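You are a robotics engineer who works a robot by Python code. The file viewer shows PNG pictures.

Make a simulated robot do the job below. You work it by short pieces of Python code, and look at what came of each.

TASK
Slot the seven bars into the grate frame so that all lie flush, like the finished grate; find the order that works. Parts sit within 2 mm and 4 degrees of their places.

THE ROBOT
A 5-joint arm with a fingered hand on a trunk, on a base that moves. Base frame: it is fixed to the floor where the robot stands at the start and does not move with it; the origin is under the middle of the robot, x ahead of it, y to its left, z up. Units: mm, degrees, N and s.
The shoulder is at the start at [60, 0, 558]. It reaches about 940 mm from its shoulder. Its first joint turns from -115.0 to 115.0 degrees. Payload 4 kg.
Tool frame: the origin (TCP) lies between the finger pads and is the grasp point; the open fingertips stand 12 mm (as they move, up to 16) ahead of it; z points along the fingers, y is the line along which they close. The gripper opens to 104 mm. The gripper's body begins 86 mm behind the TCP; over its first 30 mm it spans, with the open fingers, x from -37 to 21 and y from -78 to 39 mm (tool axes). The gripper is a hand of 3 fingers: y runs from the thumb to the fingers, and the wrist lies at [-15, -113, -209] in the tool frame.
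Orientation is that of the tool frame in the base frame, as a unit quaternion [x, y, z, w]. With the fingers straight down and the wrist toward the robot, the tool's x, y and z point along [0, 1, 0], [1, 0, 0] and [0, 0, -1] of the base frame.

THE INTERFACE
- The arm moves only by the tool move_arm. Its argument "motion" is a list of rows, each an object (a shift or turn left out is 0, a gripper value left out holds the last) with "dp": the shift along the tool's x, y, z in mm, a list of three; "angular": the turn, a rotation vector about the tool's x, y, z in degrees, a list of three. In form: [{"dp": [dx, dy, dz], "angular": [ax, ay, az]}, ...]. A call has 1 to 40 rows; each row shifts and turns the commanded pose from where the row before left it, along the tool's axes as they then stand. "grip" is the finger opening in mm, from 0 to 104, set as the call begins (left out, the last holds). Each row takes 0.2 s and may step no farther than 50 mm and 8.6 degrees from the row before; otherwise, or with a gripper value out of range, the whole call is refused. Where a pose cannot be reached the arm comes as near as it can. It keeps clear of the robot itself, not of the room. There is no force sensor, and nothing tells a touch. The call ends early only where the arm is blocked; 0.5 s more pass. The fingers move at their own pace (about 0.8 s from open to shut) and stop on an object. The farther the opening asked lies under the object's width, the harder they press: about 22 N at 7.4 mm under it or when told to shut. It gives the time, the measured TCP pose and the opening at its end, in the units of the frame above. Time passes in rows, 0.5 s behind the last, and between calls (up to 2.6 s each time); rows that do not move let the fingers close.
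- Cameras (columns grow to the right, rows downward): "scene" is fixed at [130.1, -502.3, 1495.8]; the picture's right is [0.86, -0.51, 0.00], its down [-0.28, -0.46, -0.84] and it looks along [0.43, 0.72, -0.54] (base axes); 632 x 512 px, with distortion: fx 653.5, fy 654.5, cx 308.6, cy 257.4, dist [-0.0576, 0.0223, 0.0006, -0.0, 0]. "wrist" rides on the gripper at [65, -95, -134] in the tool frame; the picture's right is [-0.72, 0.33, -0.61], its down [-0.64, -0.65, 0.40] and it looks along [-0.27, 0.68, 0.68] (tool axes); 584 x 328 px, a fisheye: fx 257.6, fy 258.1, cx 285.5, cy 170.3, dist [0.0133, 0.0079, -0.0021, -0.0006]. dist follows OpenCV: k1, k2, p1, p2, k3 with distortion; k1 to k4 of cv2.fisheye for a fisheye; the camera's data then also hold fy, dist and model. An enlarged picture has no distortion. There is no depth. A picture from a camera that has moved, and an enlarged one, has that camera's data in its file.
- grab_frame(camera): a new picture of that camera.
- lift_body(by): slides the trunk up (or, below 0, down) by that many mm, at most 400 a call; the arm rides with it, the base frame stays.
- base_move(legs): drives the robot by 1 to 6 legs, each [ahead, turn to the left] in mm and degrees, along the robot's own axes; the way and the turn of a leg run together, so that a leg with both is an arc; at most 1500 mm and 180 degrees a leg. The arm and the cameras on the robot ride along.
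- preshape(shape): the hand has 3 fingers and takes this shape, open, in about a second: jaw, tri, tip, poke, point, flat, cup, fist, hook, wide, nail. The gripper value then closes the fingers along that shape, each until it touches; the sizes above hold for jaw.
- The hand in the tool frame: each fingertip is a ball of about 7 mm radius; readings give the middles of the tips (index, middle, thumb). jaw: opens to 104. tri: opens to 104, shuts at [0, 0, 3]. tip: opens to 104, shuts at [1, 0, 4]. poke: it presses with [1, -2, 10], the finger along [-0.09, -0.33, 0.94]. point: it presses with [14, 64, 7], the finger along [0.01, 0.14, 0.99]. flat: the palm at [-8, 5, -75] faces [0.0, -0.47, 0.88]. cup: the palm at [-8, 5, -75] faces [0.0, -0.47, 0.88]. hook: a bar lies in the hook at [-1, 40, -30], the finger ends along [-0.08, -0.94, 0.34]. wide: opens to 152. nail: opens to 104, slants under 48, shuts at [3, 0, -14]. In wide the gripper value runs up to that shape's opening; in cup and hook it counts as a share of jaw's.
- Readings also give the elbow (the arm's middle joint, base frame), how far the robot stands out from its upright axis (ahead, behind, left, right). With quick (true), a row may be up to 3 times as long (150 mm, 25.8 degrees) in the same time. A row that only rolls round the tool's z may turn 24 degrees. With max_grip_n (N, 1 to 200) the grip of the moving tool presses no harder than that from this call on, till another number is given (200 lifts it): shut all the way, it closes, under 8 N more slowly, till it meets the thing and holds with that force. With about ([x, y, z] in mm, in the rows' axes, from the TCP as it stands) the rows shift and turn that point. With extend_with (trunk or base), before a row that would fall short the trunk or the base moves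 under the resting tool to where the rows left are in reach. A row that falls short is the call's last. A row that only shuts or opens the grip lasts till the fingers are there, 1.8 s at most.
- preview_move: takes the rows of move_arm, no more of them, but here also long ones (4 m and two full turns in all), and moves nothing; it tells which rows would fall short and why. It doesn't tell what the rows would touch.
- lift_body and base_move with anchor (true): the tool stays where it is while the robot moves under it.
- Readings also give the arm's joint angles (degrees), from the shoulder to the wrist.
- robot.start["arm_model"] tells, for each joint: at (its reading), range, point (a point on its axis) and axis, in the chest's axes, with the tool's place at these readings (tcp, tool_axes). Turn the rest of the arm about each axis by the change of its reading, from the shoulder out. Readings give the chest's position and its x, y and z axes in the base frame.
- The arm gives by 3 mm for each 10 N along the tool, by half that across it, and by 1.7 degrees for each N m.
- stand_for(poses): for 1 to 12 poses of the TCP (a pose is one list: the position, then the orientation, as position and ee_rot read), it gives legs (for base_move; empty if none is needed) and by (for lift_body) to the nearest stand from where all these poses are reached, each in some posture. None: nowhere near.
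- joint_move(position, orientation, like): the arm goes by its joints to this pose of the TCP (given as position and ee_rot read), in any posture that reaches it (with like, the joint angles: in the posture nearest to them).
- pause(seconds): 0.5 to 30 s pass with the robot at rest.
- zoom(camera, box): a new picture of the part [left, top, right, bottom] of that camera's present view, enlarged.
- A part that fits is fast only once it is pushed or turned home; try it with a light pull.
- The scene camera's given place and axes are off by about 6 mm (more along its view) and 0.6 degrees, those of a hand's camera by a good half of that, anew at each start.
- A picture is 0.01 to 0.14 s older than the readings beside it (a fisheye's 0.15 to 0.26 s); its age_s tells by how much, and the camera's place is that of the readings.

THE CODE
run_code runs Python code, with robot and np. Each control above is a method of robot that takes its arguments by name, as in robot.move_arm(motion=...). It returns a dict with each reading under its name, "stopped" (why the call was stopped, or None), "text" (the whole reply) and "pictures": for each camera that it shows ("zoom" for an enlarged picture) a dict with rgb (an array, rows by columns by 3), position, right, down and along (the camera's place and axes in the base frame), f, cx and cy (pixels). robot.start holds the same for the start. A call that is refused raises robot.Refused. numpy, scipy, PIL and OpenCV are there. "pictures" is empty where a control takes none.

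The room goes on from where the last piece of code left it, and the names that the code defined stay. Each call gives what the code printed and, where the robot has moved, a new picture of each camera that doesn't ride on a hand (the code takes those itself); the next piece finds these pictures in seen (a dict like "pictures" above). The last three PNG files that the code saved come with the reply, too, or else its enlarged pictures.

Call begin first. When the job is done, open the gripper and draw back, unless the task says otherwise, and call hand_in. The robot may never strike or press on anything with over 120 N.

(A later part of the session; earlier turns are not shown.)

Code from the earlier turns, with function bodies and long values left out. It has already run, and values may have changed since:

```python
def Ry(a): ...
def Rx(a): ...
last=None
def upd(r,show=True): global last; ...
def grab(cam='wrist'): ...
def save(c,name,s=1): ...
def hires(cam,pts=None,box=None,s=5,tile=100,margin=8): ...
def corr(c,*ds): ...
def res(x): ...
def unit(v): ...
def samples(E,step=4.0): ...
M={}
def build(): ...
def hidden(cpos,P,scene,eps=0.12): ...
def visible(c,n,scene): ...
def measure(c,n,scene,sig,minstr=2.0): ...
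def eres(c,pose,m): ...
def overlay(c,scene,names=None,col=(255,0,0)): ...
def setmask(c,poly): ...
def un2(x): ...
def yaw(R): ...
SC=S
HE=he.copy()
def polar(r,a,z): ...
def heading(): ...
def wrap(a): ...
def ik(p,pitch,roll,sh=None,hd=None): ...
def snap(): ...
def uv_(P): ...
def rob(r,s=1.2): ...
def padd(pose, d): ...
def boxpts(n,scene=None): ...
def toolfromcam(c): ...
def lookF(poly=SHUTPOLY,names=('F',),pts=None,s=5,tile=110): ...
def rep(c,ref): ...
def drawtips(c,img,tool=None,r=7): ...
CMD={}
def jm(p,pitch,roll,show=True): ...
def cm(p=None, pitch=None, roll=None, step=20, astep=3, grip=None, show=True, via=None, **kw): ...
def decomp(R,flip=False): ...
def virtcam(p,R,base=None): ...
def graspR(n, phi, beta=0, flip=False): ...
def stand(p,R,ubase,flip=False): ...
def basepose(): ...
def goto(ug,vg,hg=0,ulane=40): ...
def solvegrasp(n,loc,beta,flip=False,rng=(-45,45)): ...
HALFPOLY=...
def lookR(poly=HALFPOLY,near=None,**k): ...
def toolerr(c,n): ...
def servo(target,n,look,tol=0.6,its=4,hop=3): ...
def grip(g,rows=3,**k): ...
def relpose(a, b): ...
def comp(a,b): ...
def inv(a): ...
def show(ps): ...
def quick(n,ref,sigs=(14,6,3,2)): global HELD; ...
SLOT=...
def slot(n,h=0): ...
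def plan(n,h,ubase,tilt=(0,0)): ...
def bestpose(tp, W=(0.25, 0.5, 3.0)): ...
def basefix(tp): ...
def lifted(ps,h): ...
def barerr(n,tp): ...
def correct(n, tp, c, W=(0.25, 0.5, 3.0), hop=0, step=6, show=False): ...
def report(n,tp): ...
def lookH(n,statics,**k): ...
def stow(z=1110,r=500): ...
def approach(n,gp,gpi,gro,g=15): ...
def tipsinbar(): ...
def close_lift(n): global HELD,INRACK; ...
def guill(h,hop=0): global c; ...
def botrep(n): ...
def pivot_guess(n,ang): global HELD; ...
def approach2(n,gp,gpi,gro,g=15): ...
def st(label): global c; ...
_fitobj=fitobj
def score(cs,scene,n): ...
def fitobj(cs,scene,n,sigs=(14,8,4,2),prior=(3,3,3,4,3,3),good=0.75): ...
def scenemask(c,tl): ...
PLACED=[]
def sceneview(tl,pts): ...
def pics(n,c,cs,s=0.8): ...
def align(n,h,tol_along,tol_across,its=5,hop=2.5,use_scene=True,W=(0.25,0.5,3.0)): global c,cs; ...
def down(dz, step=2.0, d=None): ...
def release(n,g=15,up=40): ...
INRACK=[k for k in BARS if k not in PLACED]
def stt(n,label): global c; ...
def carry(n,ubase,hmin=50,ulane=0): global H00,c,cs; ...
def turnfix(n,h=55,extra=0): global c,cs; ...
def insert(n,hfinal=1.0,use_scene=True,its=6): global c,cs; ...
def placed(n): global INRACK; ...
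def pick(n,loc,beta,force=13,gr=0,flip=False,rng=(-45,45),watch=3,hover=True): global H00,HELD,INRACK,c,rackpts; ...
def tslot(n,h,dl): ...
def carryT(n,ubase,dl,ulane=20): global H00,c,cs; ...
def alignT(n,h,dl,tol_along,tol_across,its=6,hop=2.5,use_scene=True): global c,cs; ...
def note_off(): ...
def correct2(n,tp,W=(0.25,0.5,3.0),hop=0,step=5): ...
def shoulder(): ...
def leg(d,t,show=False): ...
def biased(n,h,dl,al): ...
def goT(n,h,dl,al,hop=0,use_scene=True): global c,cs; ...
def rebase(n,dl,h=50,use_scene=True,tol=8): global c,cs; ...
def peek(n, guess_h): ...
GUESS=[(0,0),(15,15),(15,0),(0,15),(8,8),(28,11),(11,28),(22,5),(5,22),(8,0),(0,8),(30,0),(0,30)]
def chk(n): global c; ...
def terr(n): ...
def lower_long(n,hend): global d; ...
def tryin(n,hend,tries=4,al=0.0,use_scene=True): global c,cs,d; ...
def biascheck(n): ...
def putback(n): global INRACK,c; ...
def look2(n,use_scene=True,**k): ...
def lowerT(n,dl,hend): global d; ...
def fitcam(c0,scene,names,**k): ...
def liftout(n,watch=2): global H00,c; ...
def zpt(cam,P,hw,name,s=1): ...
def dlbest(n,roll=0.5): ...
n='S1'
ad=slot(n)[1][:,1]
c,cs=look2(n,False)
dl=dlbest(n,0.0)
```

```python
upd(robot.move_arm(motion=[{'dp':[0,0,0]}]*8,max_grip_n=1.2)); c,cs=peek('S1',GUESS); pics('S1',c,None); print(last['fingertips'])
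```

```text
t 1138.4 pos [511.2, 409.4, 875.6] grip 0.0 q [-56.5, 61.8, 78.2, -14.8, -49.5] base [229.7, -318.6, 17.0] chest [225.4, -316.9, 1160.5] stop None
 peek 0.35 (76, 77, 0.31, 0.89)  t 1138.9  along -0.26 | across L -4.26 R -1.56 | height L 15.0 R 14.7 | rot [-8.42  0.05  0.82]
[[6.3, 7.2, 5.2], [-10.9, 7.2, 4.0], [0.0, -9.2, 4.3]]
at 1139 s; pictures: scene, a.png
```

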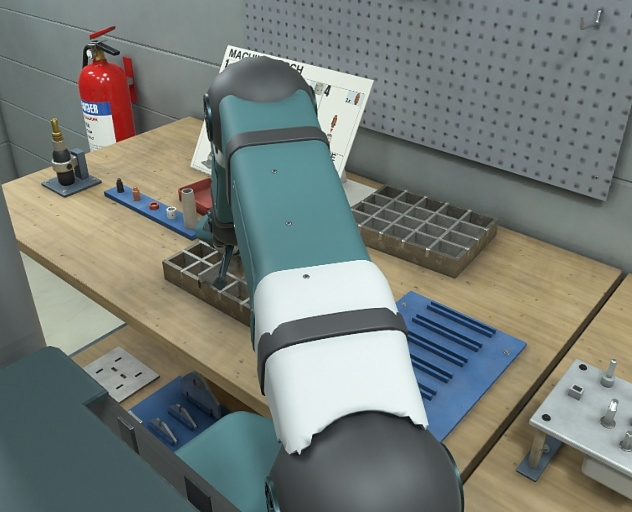

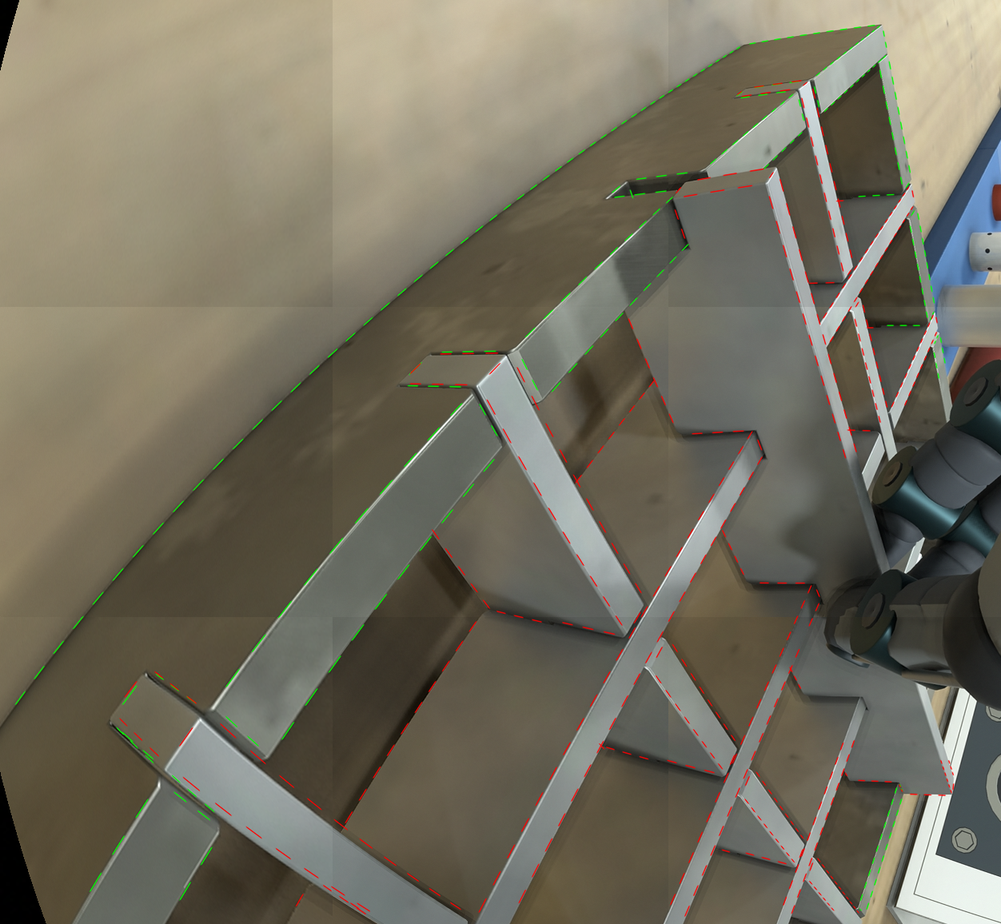

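```python
ps,info=_fitobj([c],SC,'S1',(6,3,2,2)); SC['S1']=ps; print(info,score([c],SC,'S1')); HELD=relpose(toolfromcam(c),SC['S1']); d=terr('S1'); tipsinbar()
sl=slot('S1')
zpt('wrist',sl[0]+sl[1]@[-80,0,5],50,'a.png',1.6); zpt('wrist',sl[0]+sl[1]@[0,0,8],50,'b.png',1.6); zpt('scene',sl[0]+sl[1]@[-70,0,5],40,'c.png',1.6)
print(M['S1'].keys(), SLOT['S1'])
```

```text
(76, 77, 0.23, 0.87, [0.43, 0.74, 0.3, 0.96, 0.14, 0.27]) 0.7242416152287738
   T: along(mouth) -0.11 | across [-3.94 -2.81 -1.54] | height [14.84 14.73 14.6 ] | tilt [-8.93  0.01  0.76] | tips [[-7.8, 6.5, 7.7], [4.9, 5.9, 19.3], [-3.0, -10.1, 11.1]]
  tips in bar [[-7.5, 8.0, -5.7], [5.2, 5.4, 5.7], [-3.0, -9.0, -4.9]] open 0.0
dict_keys(['E', 'B', 'S']) ([-31.0, 0, 0], 90)
at 1139 s; pictures: a.png, b.png, c.png
```

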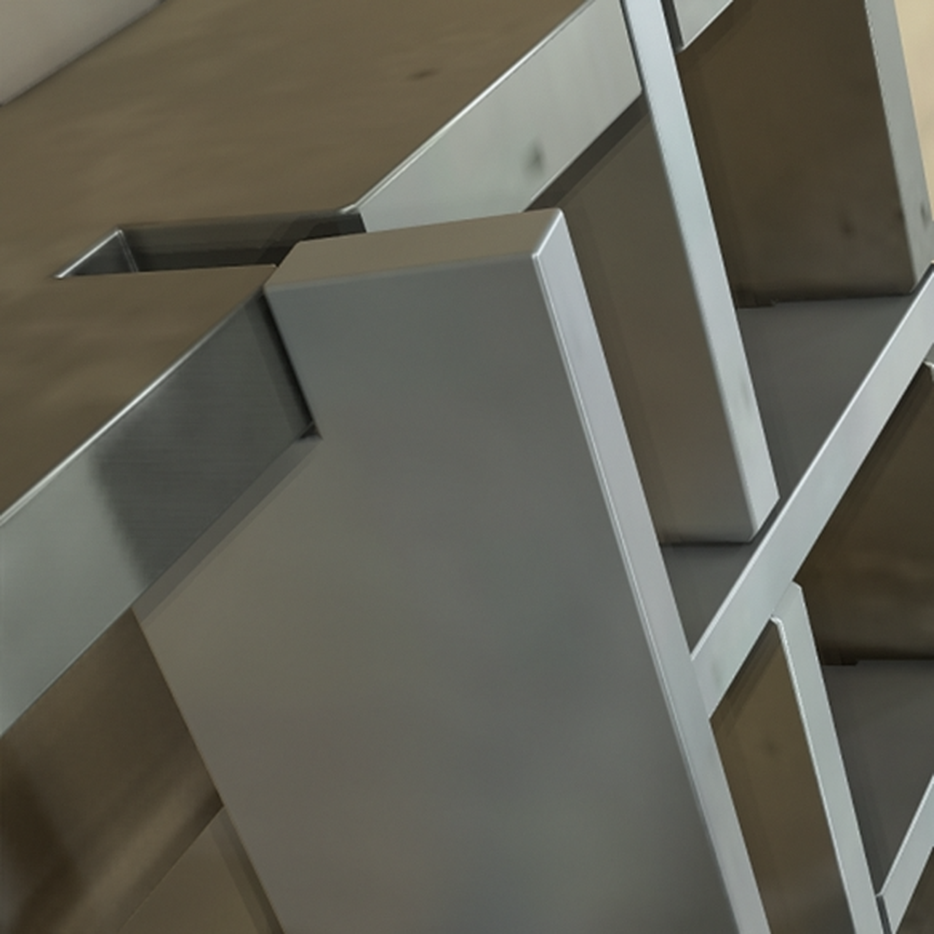

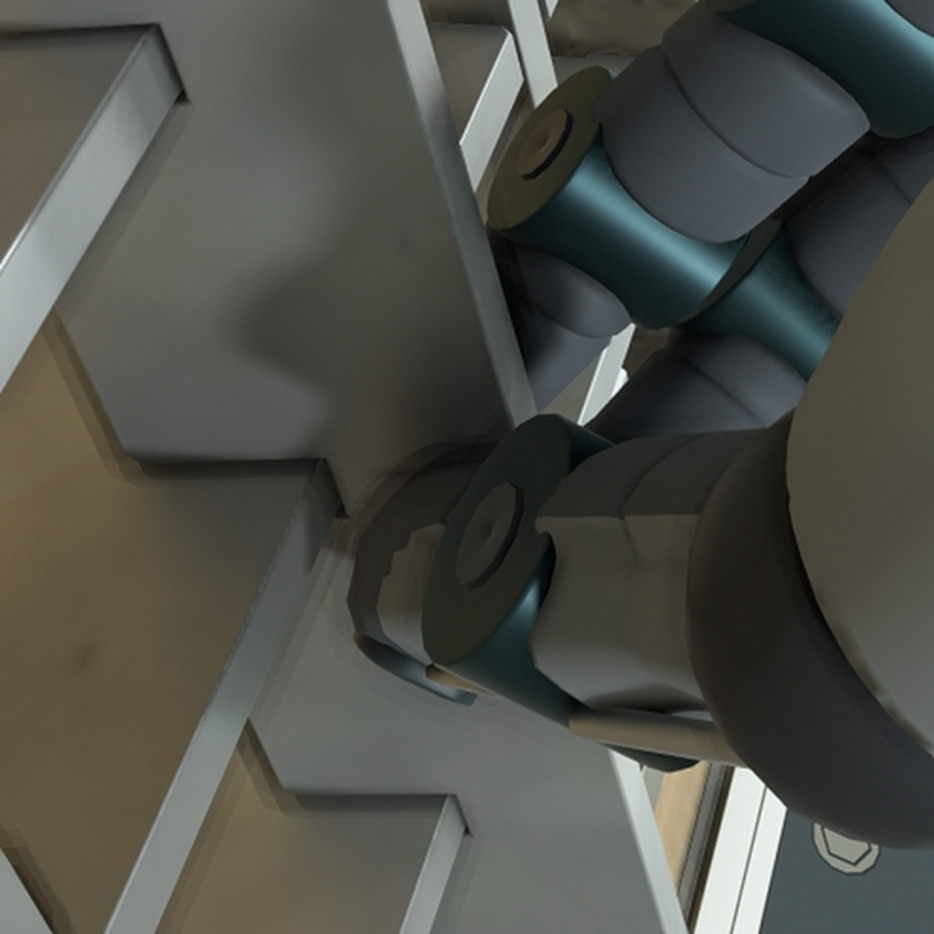

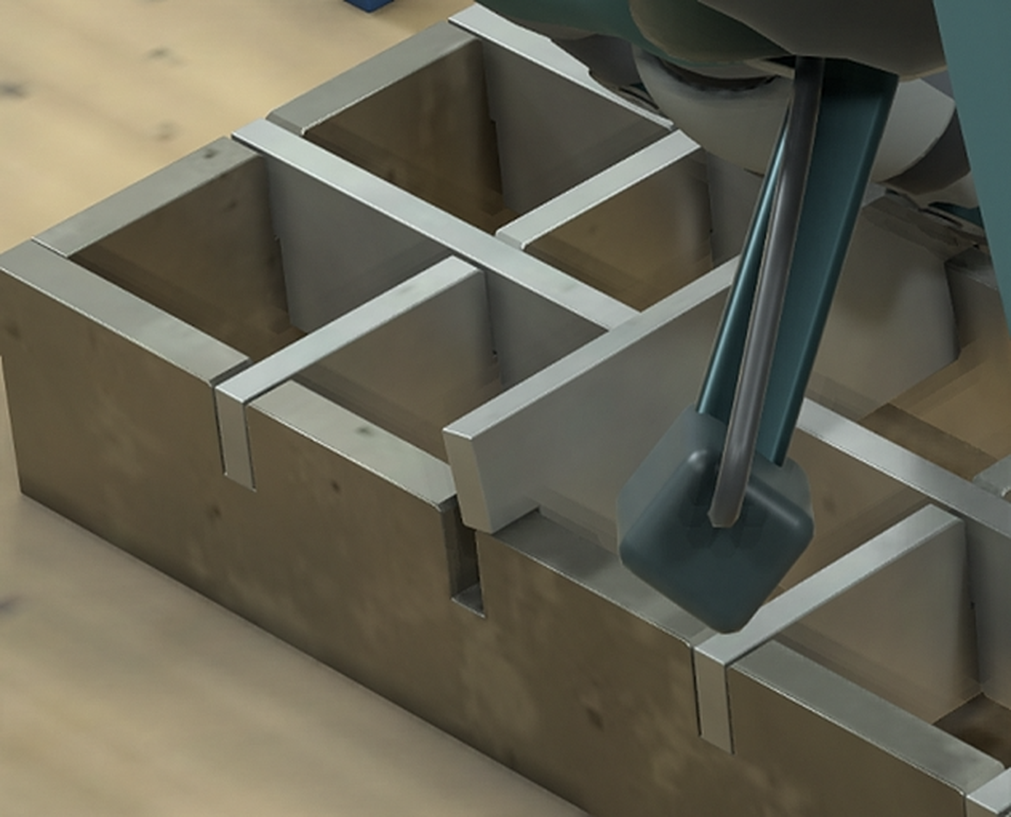

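```python
def track(n='S1'):
    global c,HELD,d
    upd(robot.pause(seconds=0.5),False); pts=boxpts('F')
    c=hires('wrist',pts,s=4,tile=130); setmask(c,HALFPOLY); c=corr(c,HE); c['fl']=c['rgb'].astype(np.float32)
    prev=SC[n]; c=fitcam(c,SC,['F']); best=None
    e0=relpose(slot(n),prev); h0=e0[0][2]
    def mk(h,ac,ro,ti=0):
        g=np.array([0,0,-15.]); Rr=Rx(ro)@Ry(ti); return comp(slot(n,h),(g-Rr@g+[0,ac,0],Rr))
    cand=[prev,mk(0,0,0),mk(14,-1,-15),mk(12,0,-5),mk(13,0,-25),mk(7,0,0,-4),mk(7,0,0,4),mk(15,-3,0),mk(15,3,0)]
    for g in cand:
        SC[n]=g
        try:
            for k in range(2): ps,info=_fitobj([c],SC,n,(12,6,3,2)); SC[n]=ps
        except Exception as ex: continue
        s=score([c],SC,n)
        if best is None or s>best[0]: best=(s,ps,info)
        if s>0.68: break
    SC[n]=best[1]; HELD=relpose(toolfromcam(c),SC[n]); print(' track',round(best[0],2),best[2][:4]); d=terr(n); return d
cm(CMD['p']+1.6*ad+[0,0,0.3],show=False); d=track(); pics('S1',c,None)
```

```text
track 0.78 (73, 73, 0.27, 0.9)
   T: along(mouth) 0.02 | across [-3.59 -1.75  0.32] | height [14.64 14.2  13.7 ] | tilt [-9.77  0.19  1.26] | tips [[-8.0, 7.9, 7.5], [4.8, 7.4, 19.1], [-2.9, -9.2, 11.8]]
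at 1140 s; pictures: scene, a.png
```

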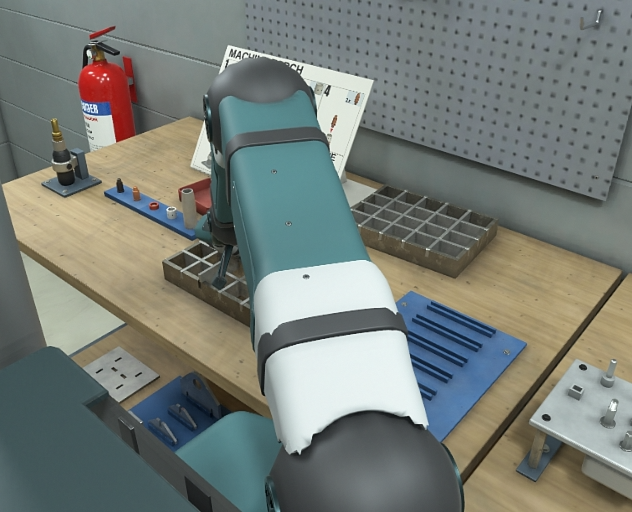

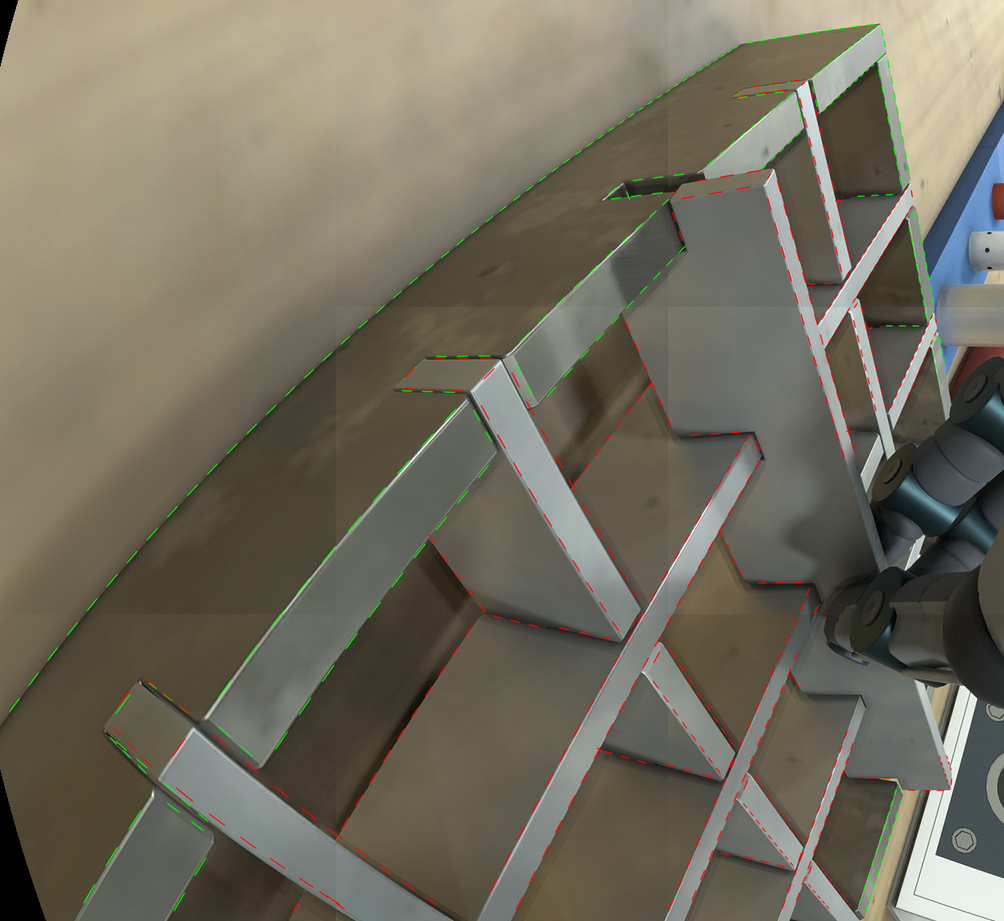

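```python
cm(CMD['p']+1.7*ad,show=False); d=track(); pics('S1',c,None)
```

```text
track 0.79 (77, 77, 0.28, 0.94)
   T: along(mouth) -0.15 | across [-1.61 -0.68  0.35] | height [14.27 14.1  13.92] | tilt [-13.18   0.04   0.63] | tips [[-8.9, 10.2, 7.8], [4.6, 9.5, 19.1], [-3.1, -7.1, 11.7]]
at 1141 s; pictures: scene, a.png
```

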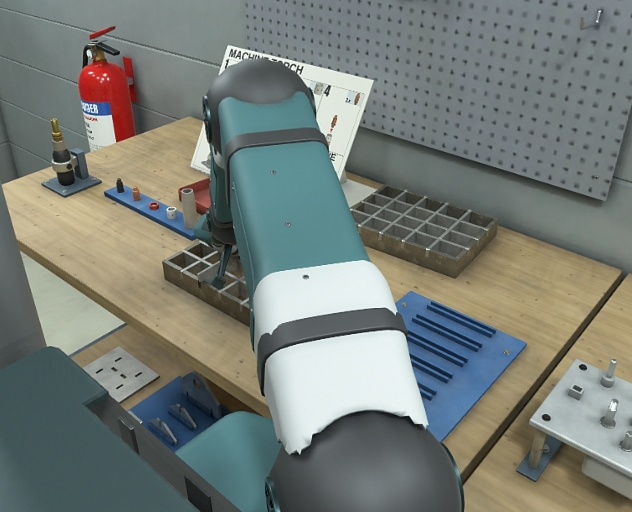

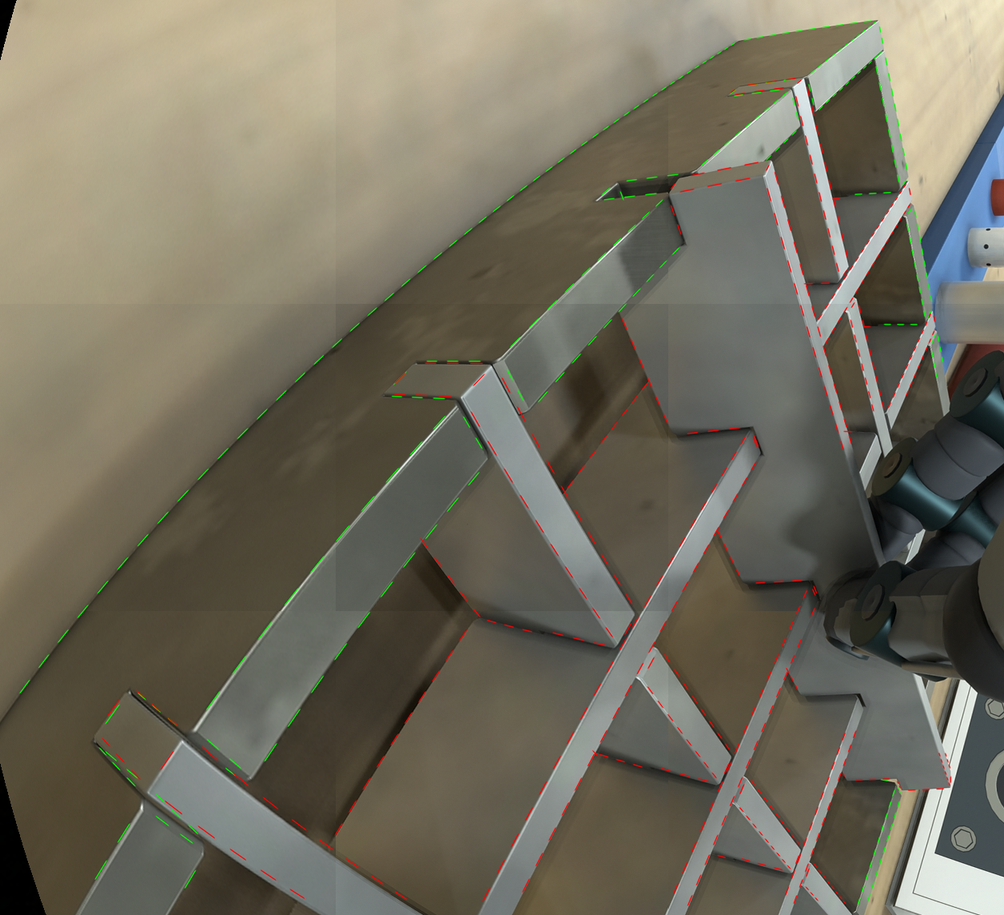

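```python
cm(CMD['p']+1.4*ad,show=False); d=track(); pics('S1',c,None)
```

```text
track 0.76 (73, 73, 0.28, 0.9)
   T: along(mouth) -0.11 | across [ 0.44  0.15 -0.17] | height [10.17 10.36 10.56] | tilt [-9.87 -0.11 -0.2 ] | tips [[-9.1, 10.9, 7.4], [4.2, 10.2, 19.3], [-3.5, -6.4, 11.9]]
at 1142 s; pictures: scene, a.png
```

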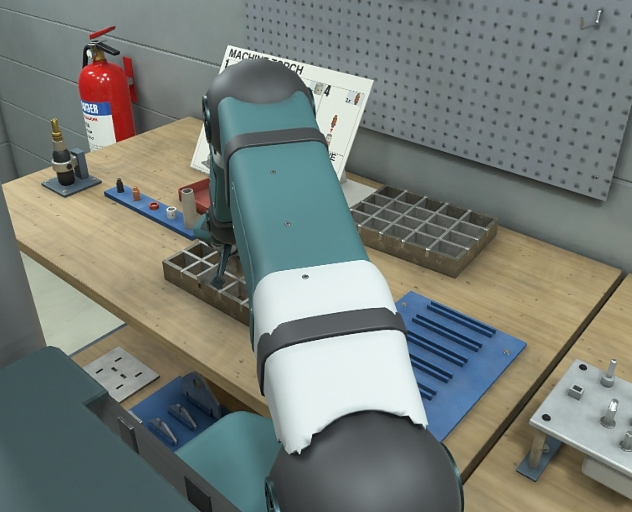

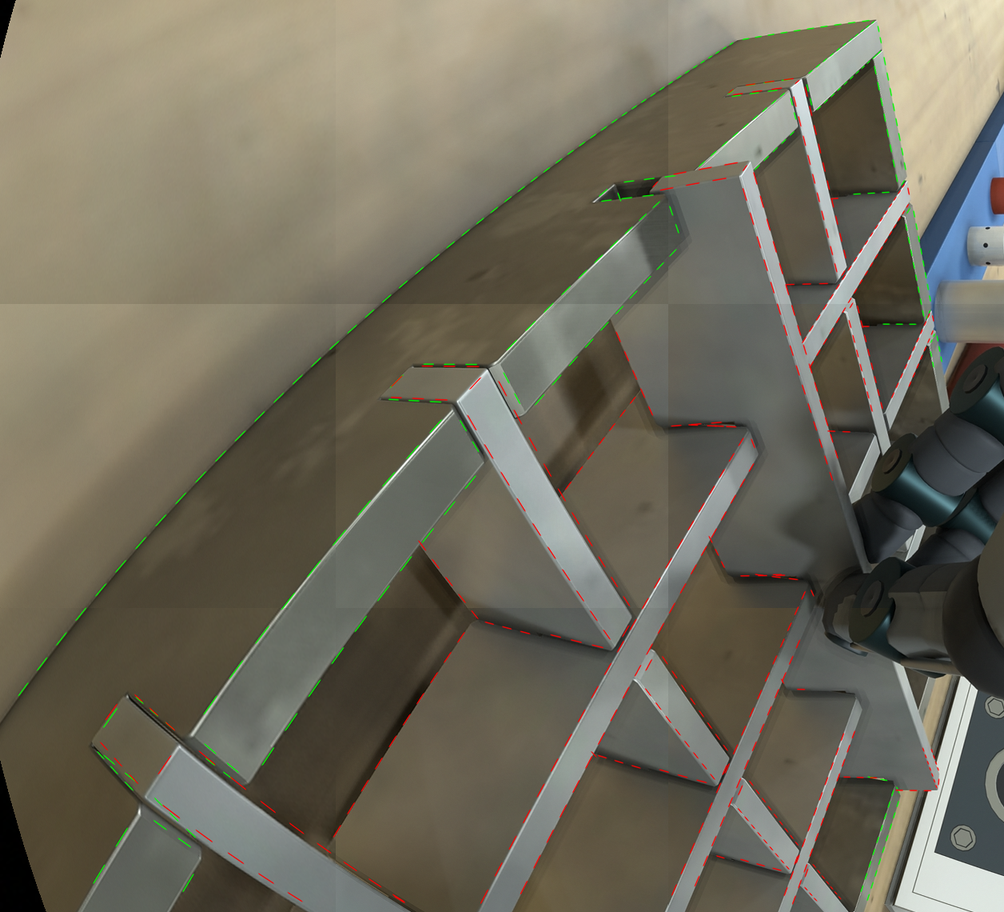

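```python
cm(CMD['p']-2.0*ad,show=False); d=track()
cm(CMD['p']+[0,0,1.2],show=False); grip(15,3); d=track(); pics('S1',c,None)
```

```text
track 0.89 (76, 77, 0.14, 0.97)
   T: along(mouth) 0.12 | across [0.75 0.47 0.16] | height [-0.77 -0.61 -0.42] | tilt [ 0.13 -0.11 -0.18] | tips [[-9.5, 7.4, 8.6], [4.2, 9.5, 18.7], [-4.5, -4.5, 11.5]]
t 1145.0 pos [509.6, 413.5, 876.3] grip 13.6 q [-56.7, 62.1, 77.5, -14.4, -49.4] base [229.7, -318.6, 17.0] chest [225.4, -316.8, 1160.5] stop None
  tips [[6.1, 14.4, 3.9], [-11.5, 13.9, 4.0], [0.9, -15.5, 3.6]]
 track 0.87 (73, 73, 0.23, 0.97)
   T: along(mouth) 0.30 | across [1.08 0.67 0.21] | height [-1.1  -0.83 -0.53] | tilt [-0.39 -0.18 -0.28] | tips [[-9.2, 17.3, 9.5], [4.6, 16.3, 20.3], [-4.6, -12.7, 10.7]]
at 1146 s; pictures: scene, a.png
```

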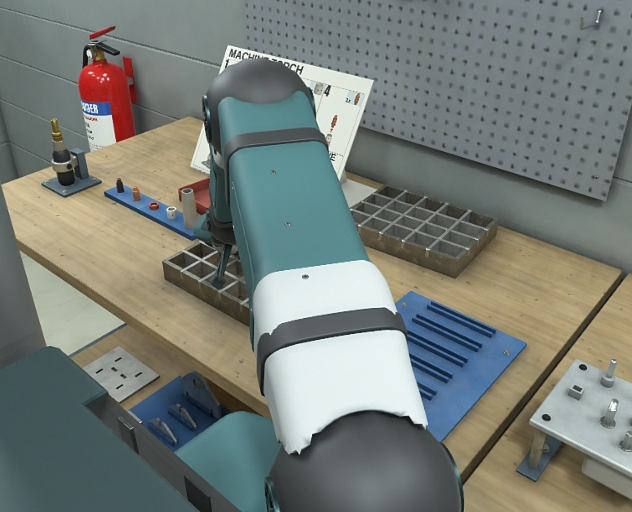

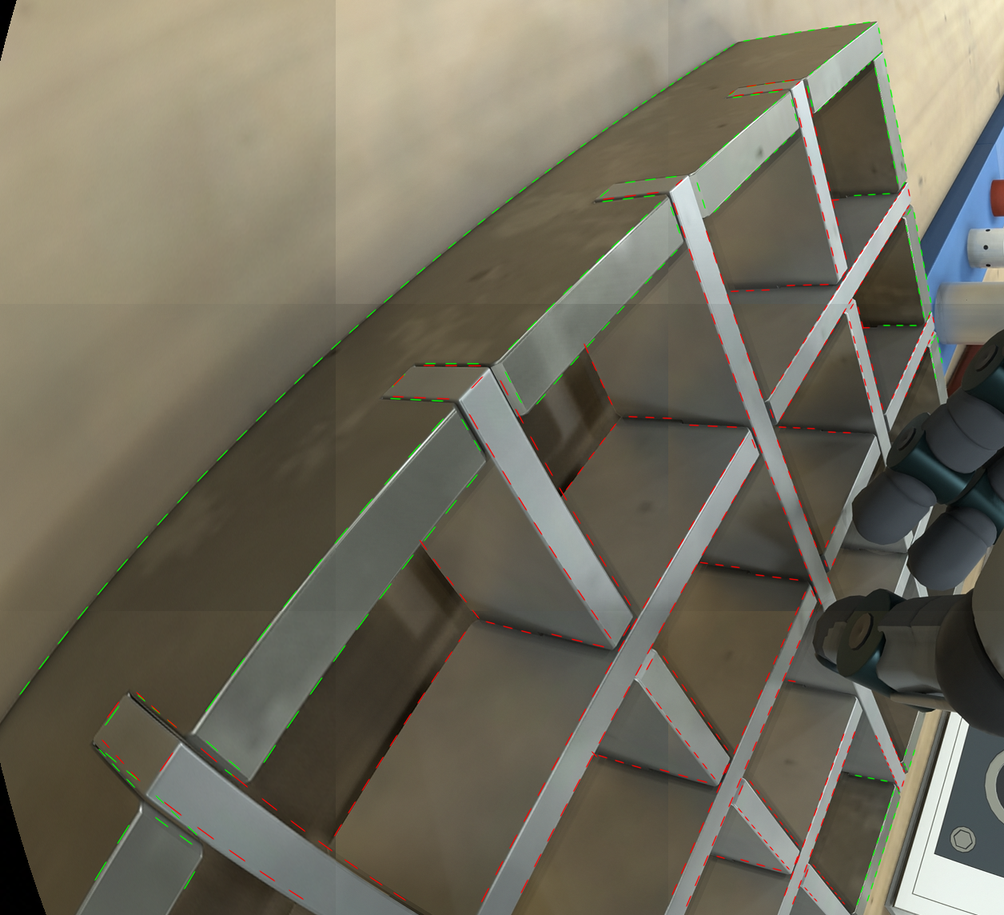

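```python
cm(CMD['p']+[0,0,40],step=8,show=False); placed('S1'); print(PLACED,INRACK)
cm([CMD['p'][0],CMD['p'][1],1060],step=15,show=False)
stow(1100,480); print(np.round(basepose(),1), last['text'][:600])
```

```text
['S4', 'L3', 'S2', 'L2', 'S3', 'L1', 'S1'] []
[ 109.9 -373.1   -2. ] clock: 1155.9
position: [742.9, -157.9, 1101.6]
ee_rot: [0.282, 0.901, -0.059, 0.325]
grip_width: 13.6
shape: jaw
fingertips: [[6.1, 14.4, 3.9], [-11.5, 13.9, 4.0], [0.9, -15.5, 3.6]]
joint angles: [-2.3, 0.2, 0.0, 136.8, 0.0, -11.7, -49.4]
elbow: [318.8, -287.4, 1499.6]
joints allow a turn about the tool's z of: [0.0, 0.0]
trunk travel left (down, up): [-673.0, 317.0]
robot x, y, heading: [229.7, -318.6, 17.0]
stands out: [580.0, 286.0, 326.0, 326.0]
chest position: [225.4, -317.0, 1160.5]
chest axes: [[0.9565, 0.2918, 0.0], [-0.2918, 0.9565, 0.0], [0.0, 0.0, 1.0]]
at 1156 s; pictures: scene
```

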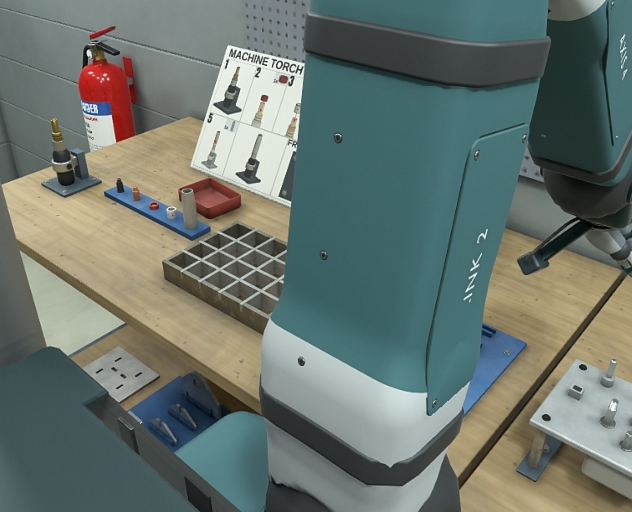

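```python
grip(60,4); goto(-20,200,0,ulane=-40); upd(robot.pause(seconds=1),False)
pts=boxpts('F'); cs=hires('scene',pts,s=6,tile=70,margin=10); save(cs,'a.png',1)
```

```text
t 1157.5 pos [742.3, -158.7, 1100.5] grip 58.8 q [-2.3, 0.3, 136.7, -11.7, -49.6] base [229.7, -318.6, 17.0] chest [225.4, -317.0, 1160.5] stop None
  tips [[6.0, 36.9, 4.1], [-10.9, 36.9, 3.9], [0.2, -37.7, 3.1]]
  lane [-55.4 200.1  91.5]
base at [-21.2 198.5  -0.9]
at 1173 s; pictures: scene, a.png
```

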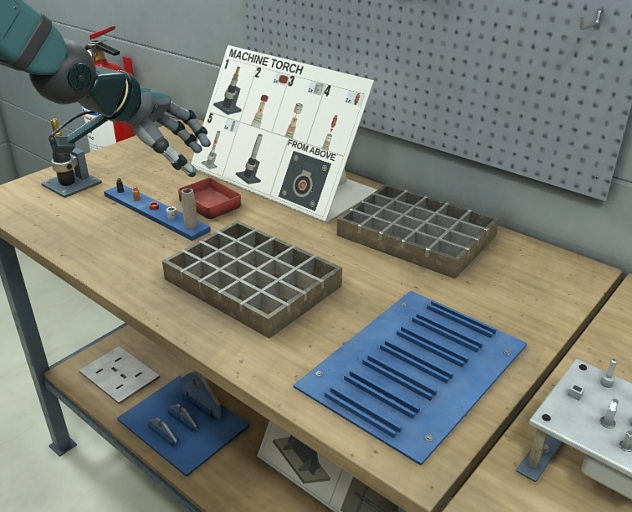

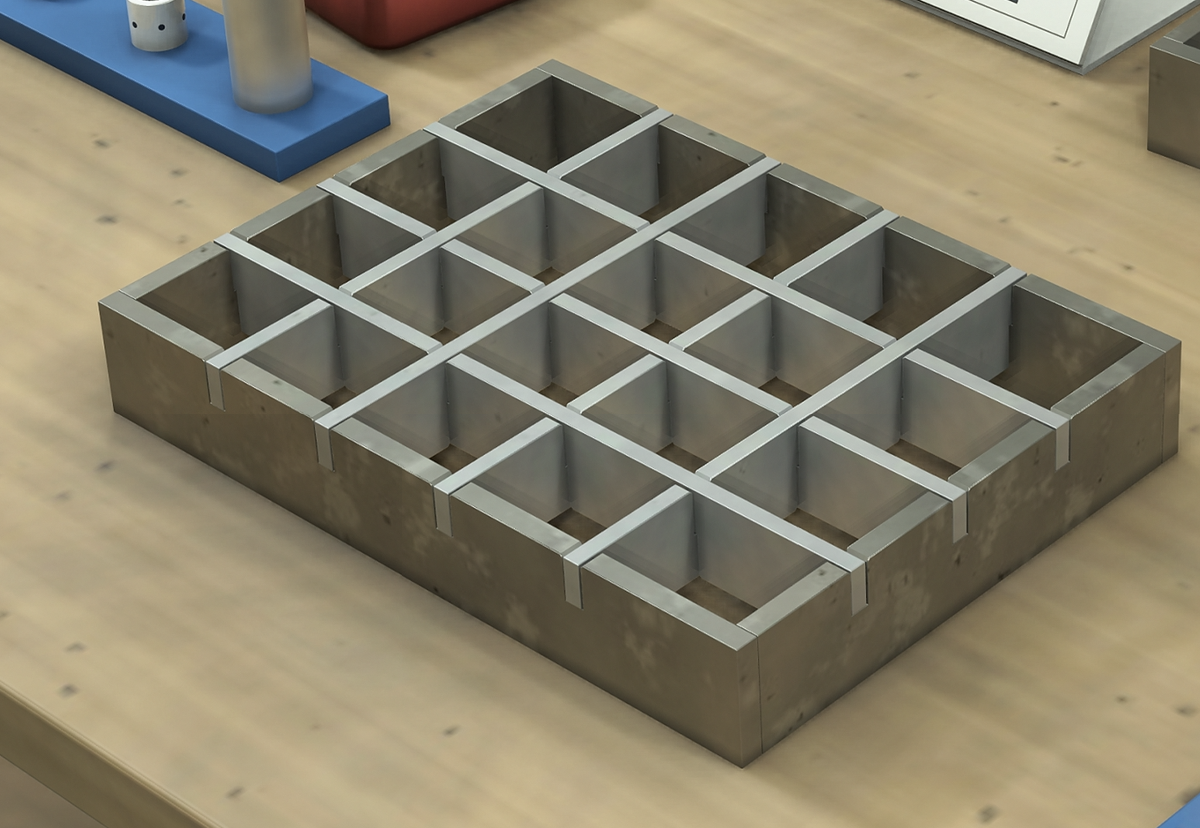

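```python
c=hires('wrist',pts,s=5,tile=100); setmask(c,HALFPOLY); c=corr(c,HE); c['fl']=c['rgb'].astype(np.float32); c=fitcam(c,SC,['F'])
cs=sceneview(toolfromcam(c),pts); cs=fitcam(cs,SC,['F'],sigs=(3,2),prior=(1,1,1,.05,.05,.05))
for k in PLACED:
    SC[k]=slot(k,0); ps,info=_fitobj([c,cs],SC,k,(6,3,2)); SC[k]=ps; print(k,info[:4],end=''); report(k,slot(k))
g=grab('scene'); s0=robot.start['pictures']['scene']['rgb']
save(np.hstack([s0,g['rgb']]),'a.png',1.3)
save(hires('scene',box=[330,178,505,285],s=6,tile=70),'b.png',1)
save(c,'c.png',1)
```

```text
S4 (238, 239, 0.29, 0.96)  t 1173.2  along 0.34 | across L 0.47 R 0.47 | height L -0.1 R 0.0 | rot [ 0.15 -0.06  0.  ]
L3 (345, 348, 0.18, 0.95)  t 1173.2  along 0.05 | across L -0.06 R 0.06 | height L -0.1 R -0.1 | rot [0.96 0.01 0.03]
S2 (239, 241, 0.31, 0.96)  t 1173.2  along 0.15 | across L 0.19 R -0.01 | height L -0.2 R -0.0 | rot [-0.33 -0.05 -0.06]
L2 (347, 352, 0.15, 0.95)  t 1173.2  along -0.08 | across L -0.06 R -0.01 | height L -0.0 R -0.1 | rot [-1.02  0.02  0.01]
S3 (242, 242, 0.21, 0.96)  t 1173.2  along -0.32 | across L -0.22 R -0.14 | height L -0.0 R -0.2 | rot [-0.31  0.04  0.02]
L1 (353, 358, 0.18, 0.95)  t 1173.2  along 0.04 | across L 0.11 R -0.12 | height L -0.3 R -0.2 | rot [ 0.75 -0.03 -0.05]
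S1 (261, 264, 0.28, 0.92)  t 1173.2  along -0.44 | across L -0.41 R -0.21 | height L -0.0 R -0.3 | rot [-0.42  0.07  0.06]
at 1173 s; pictures: a.png, b.png, c.png
```

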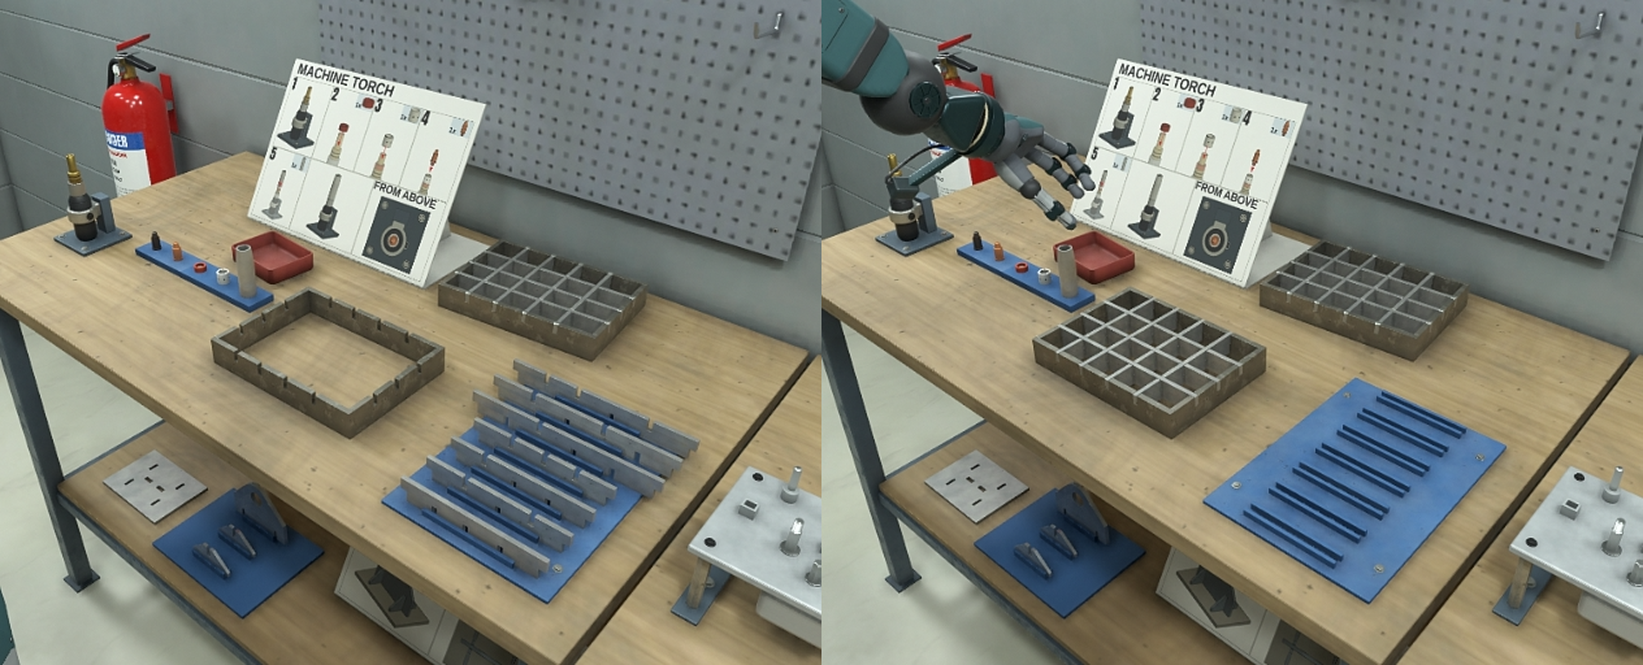

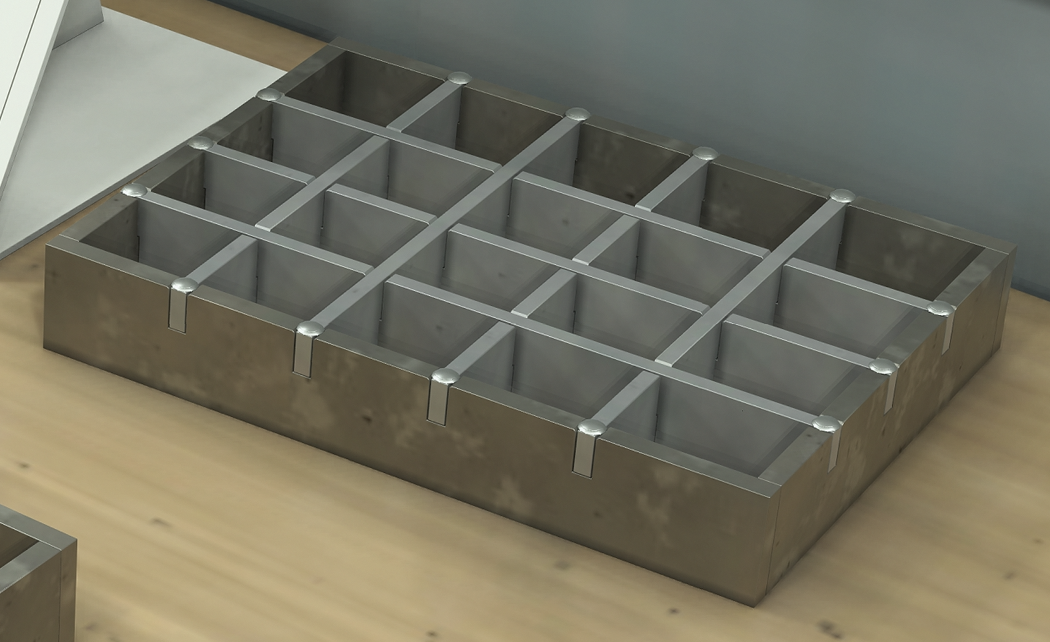

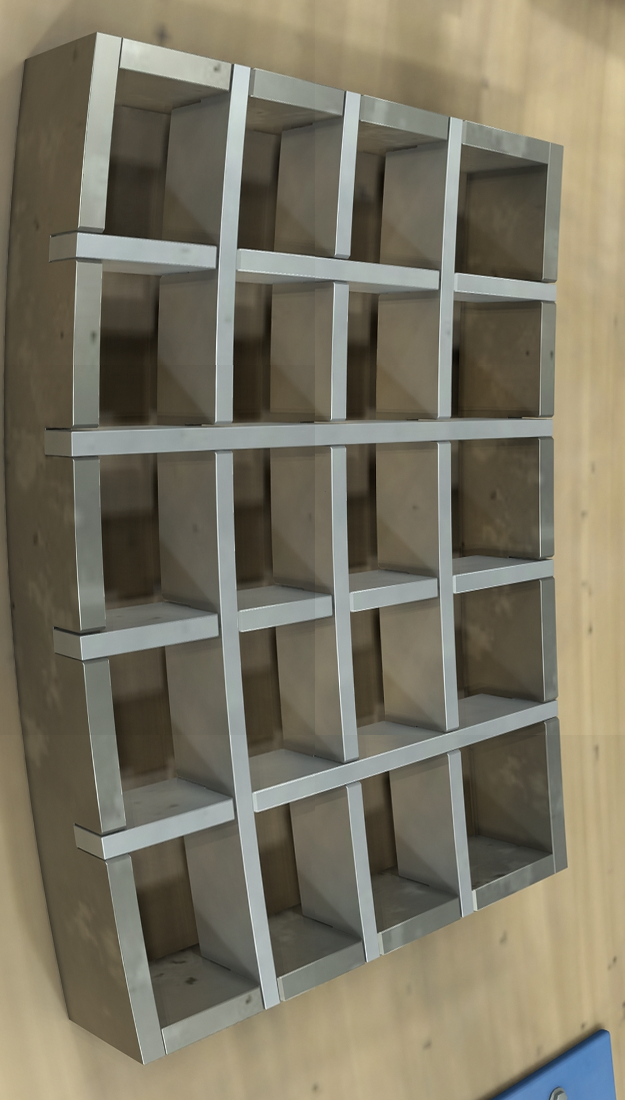

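Request:
hand_in()

```text
Handed in.
```

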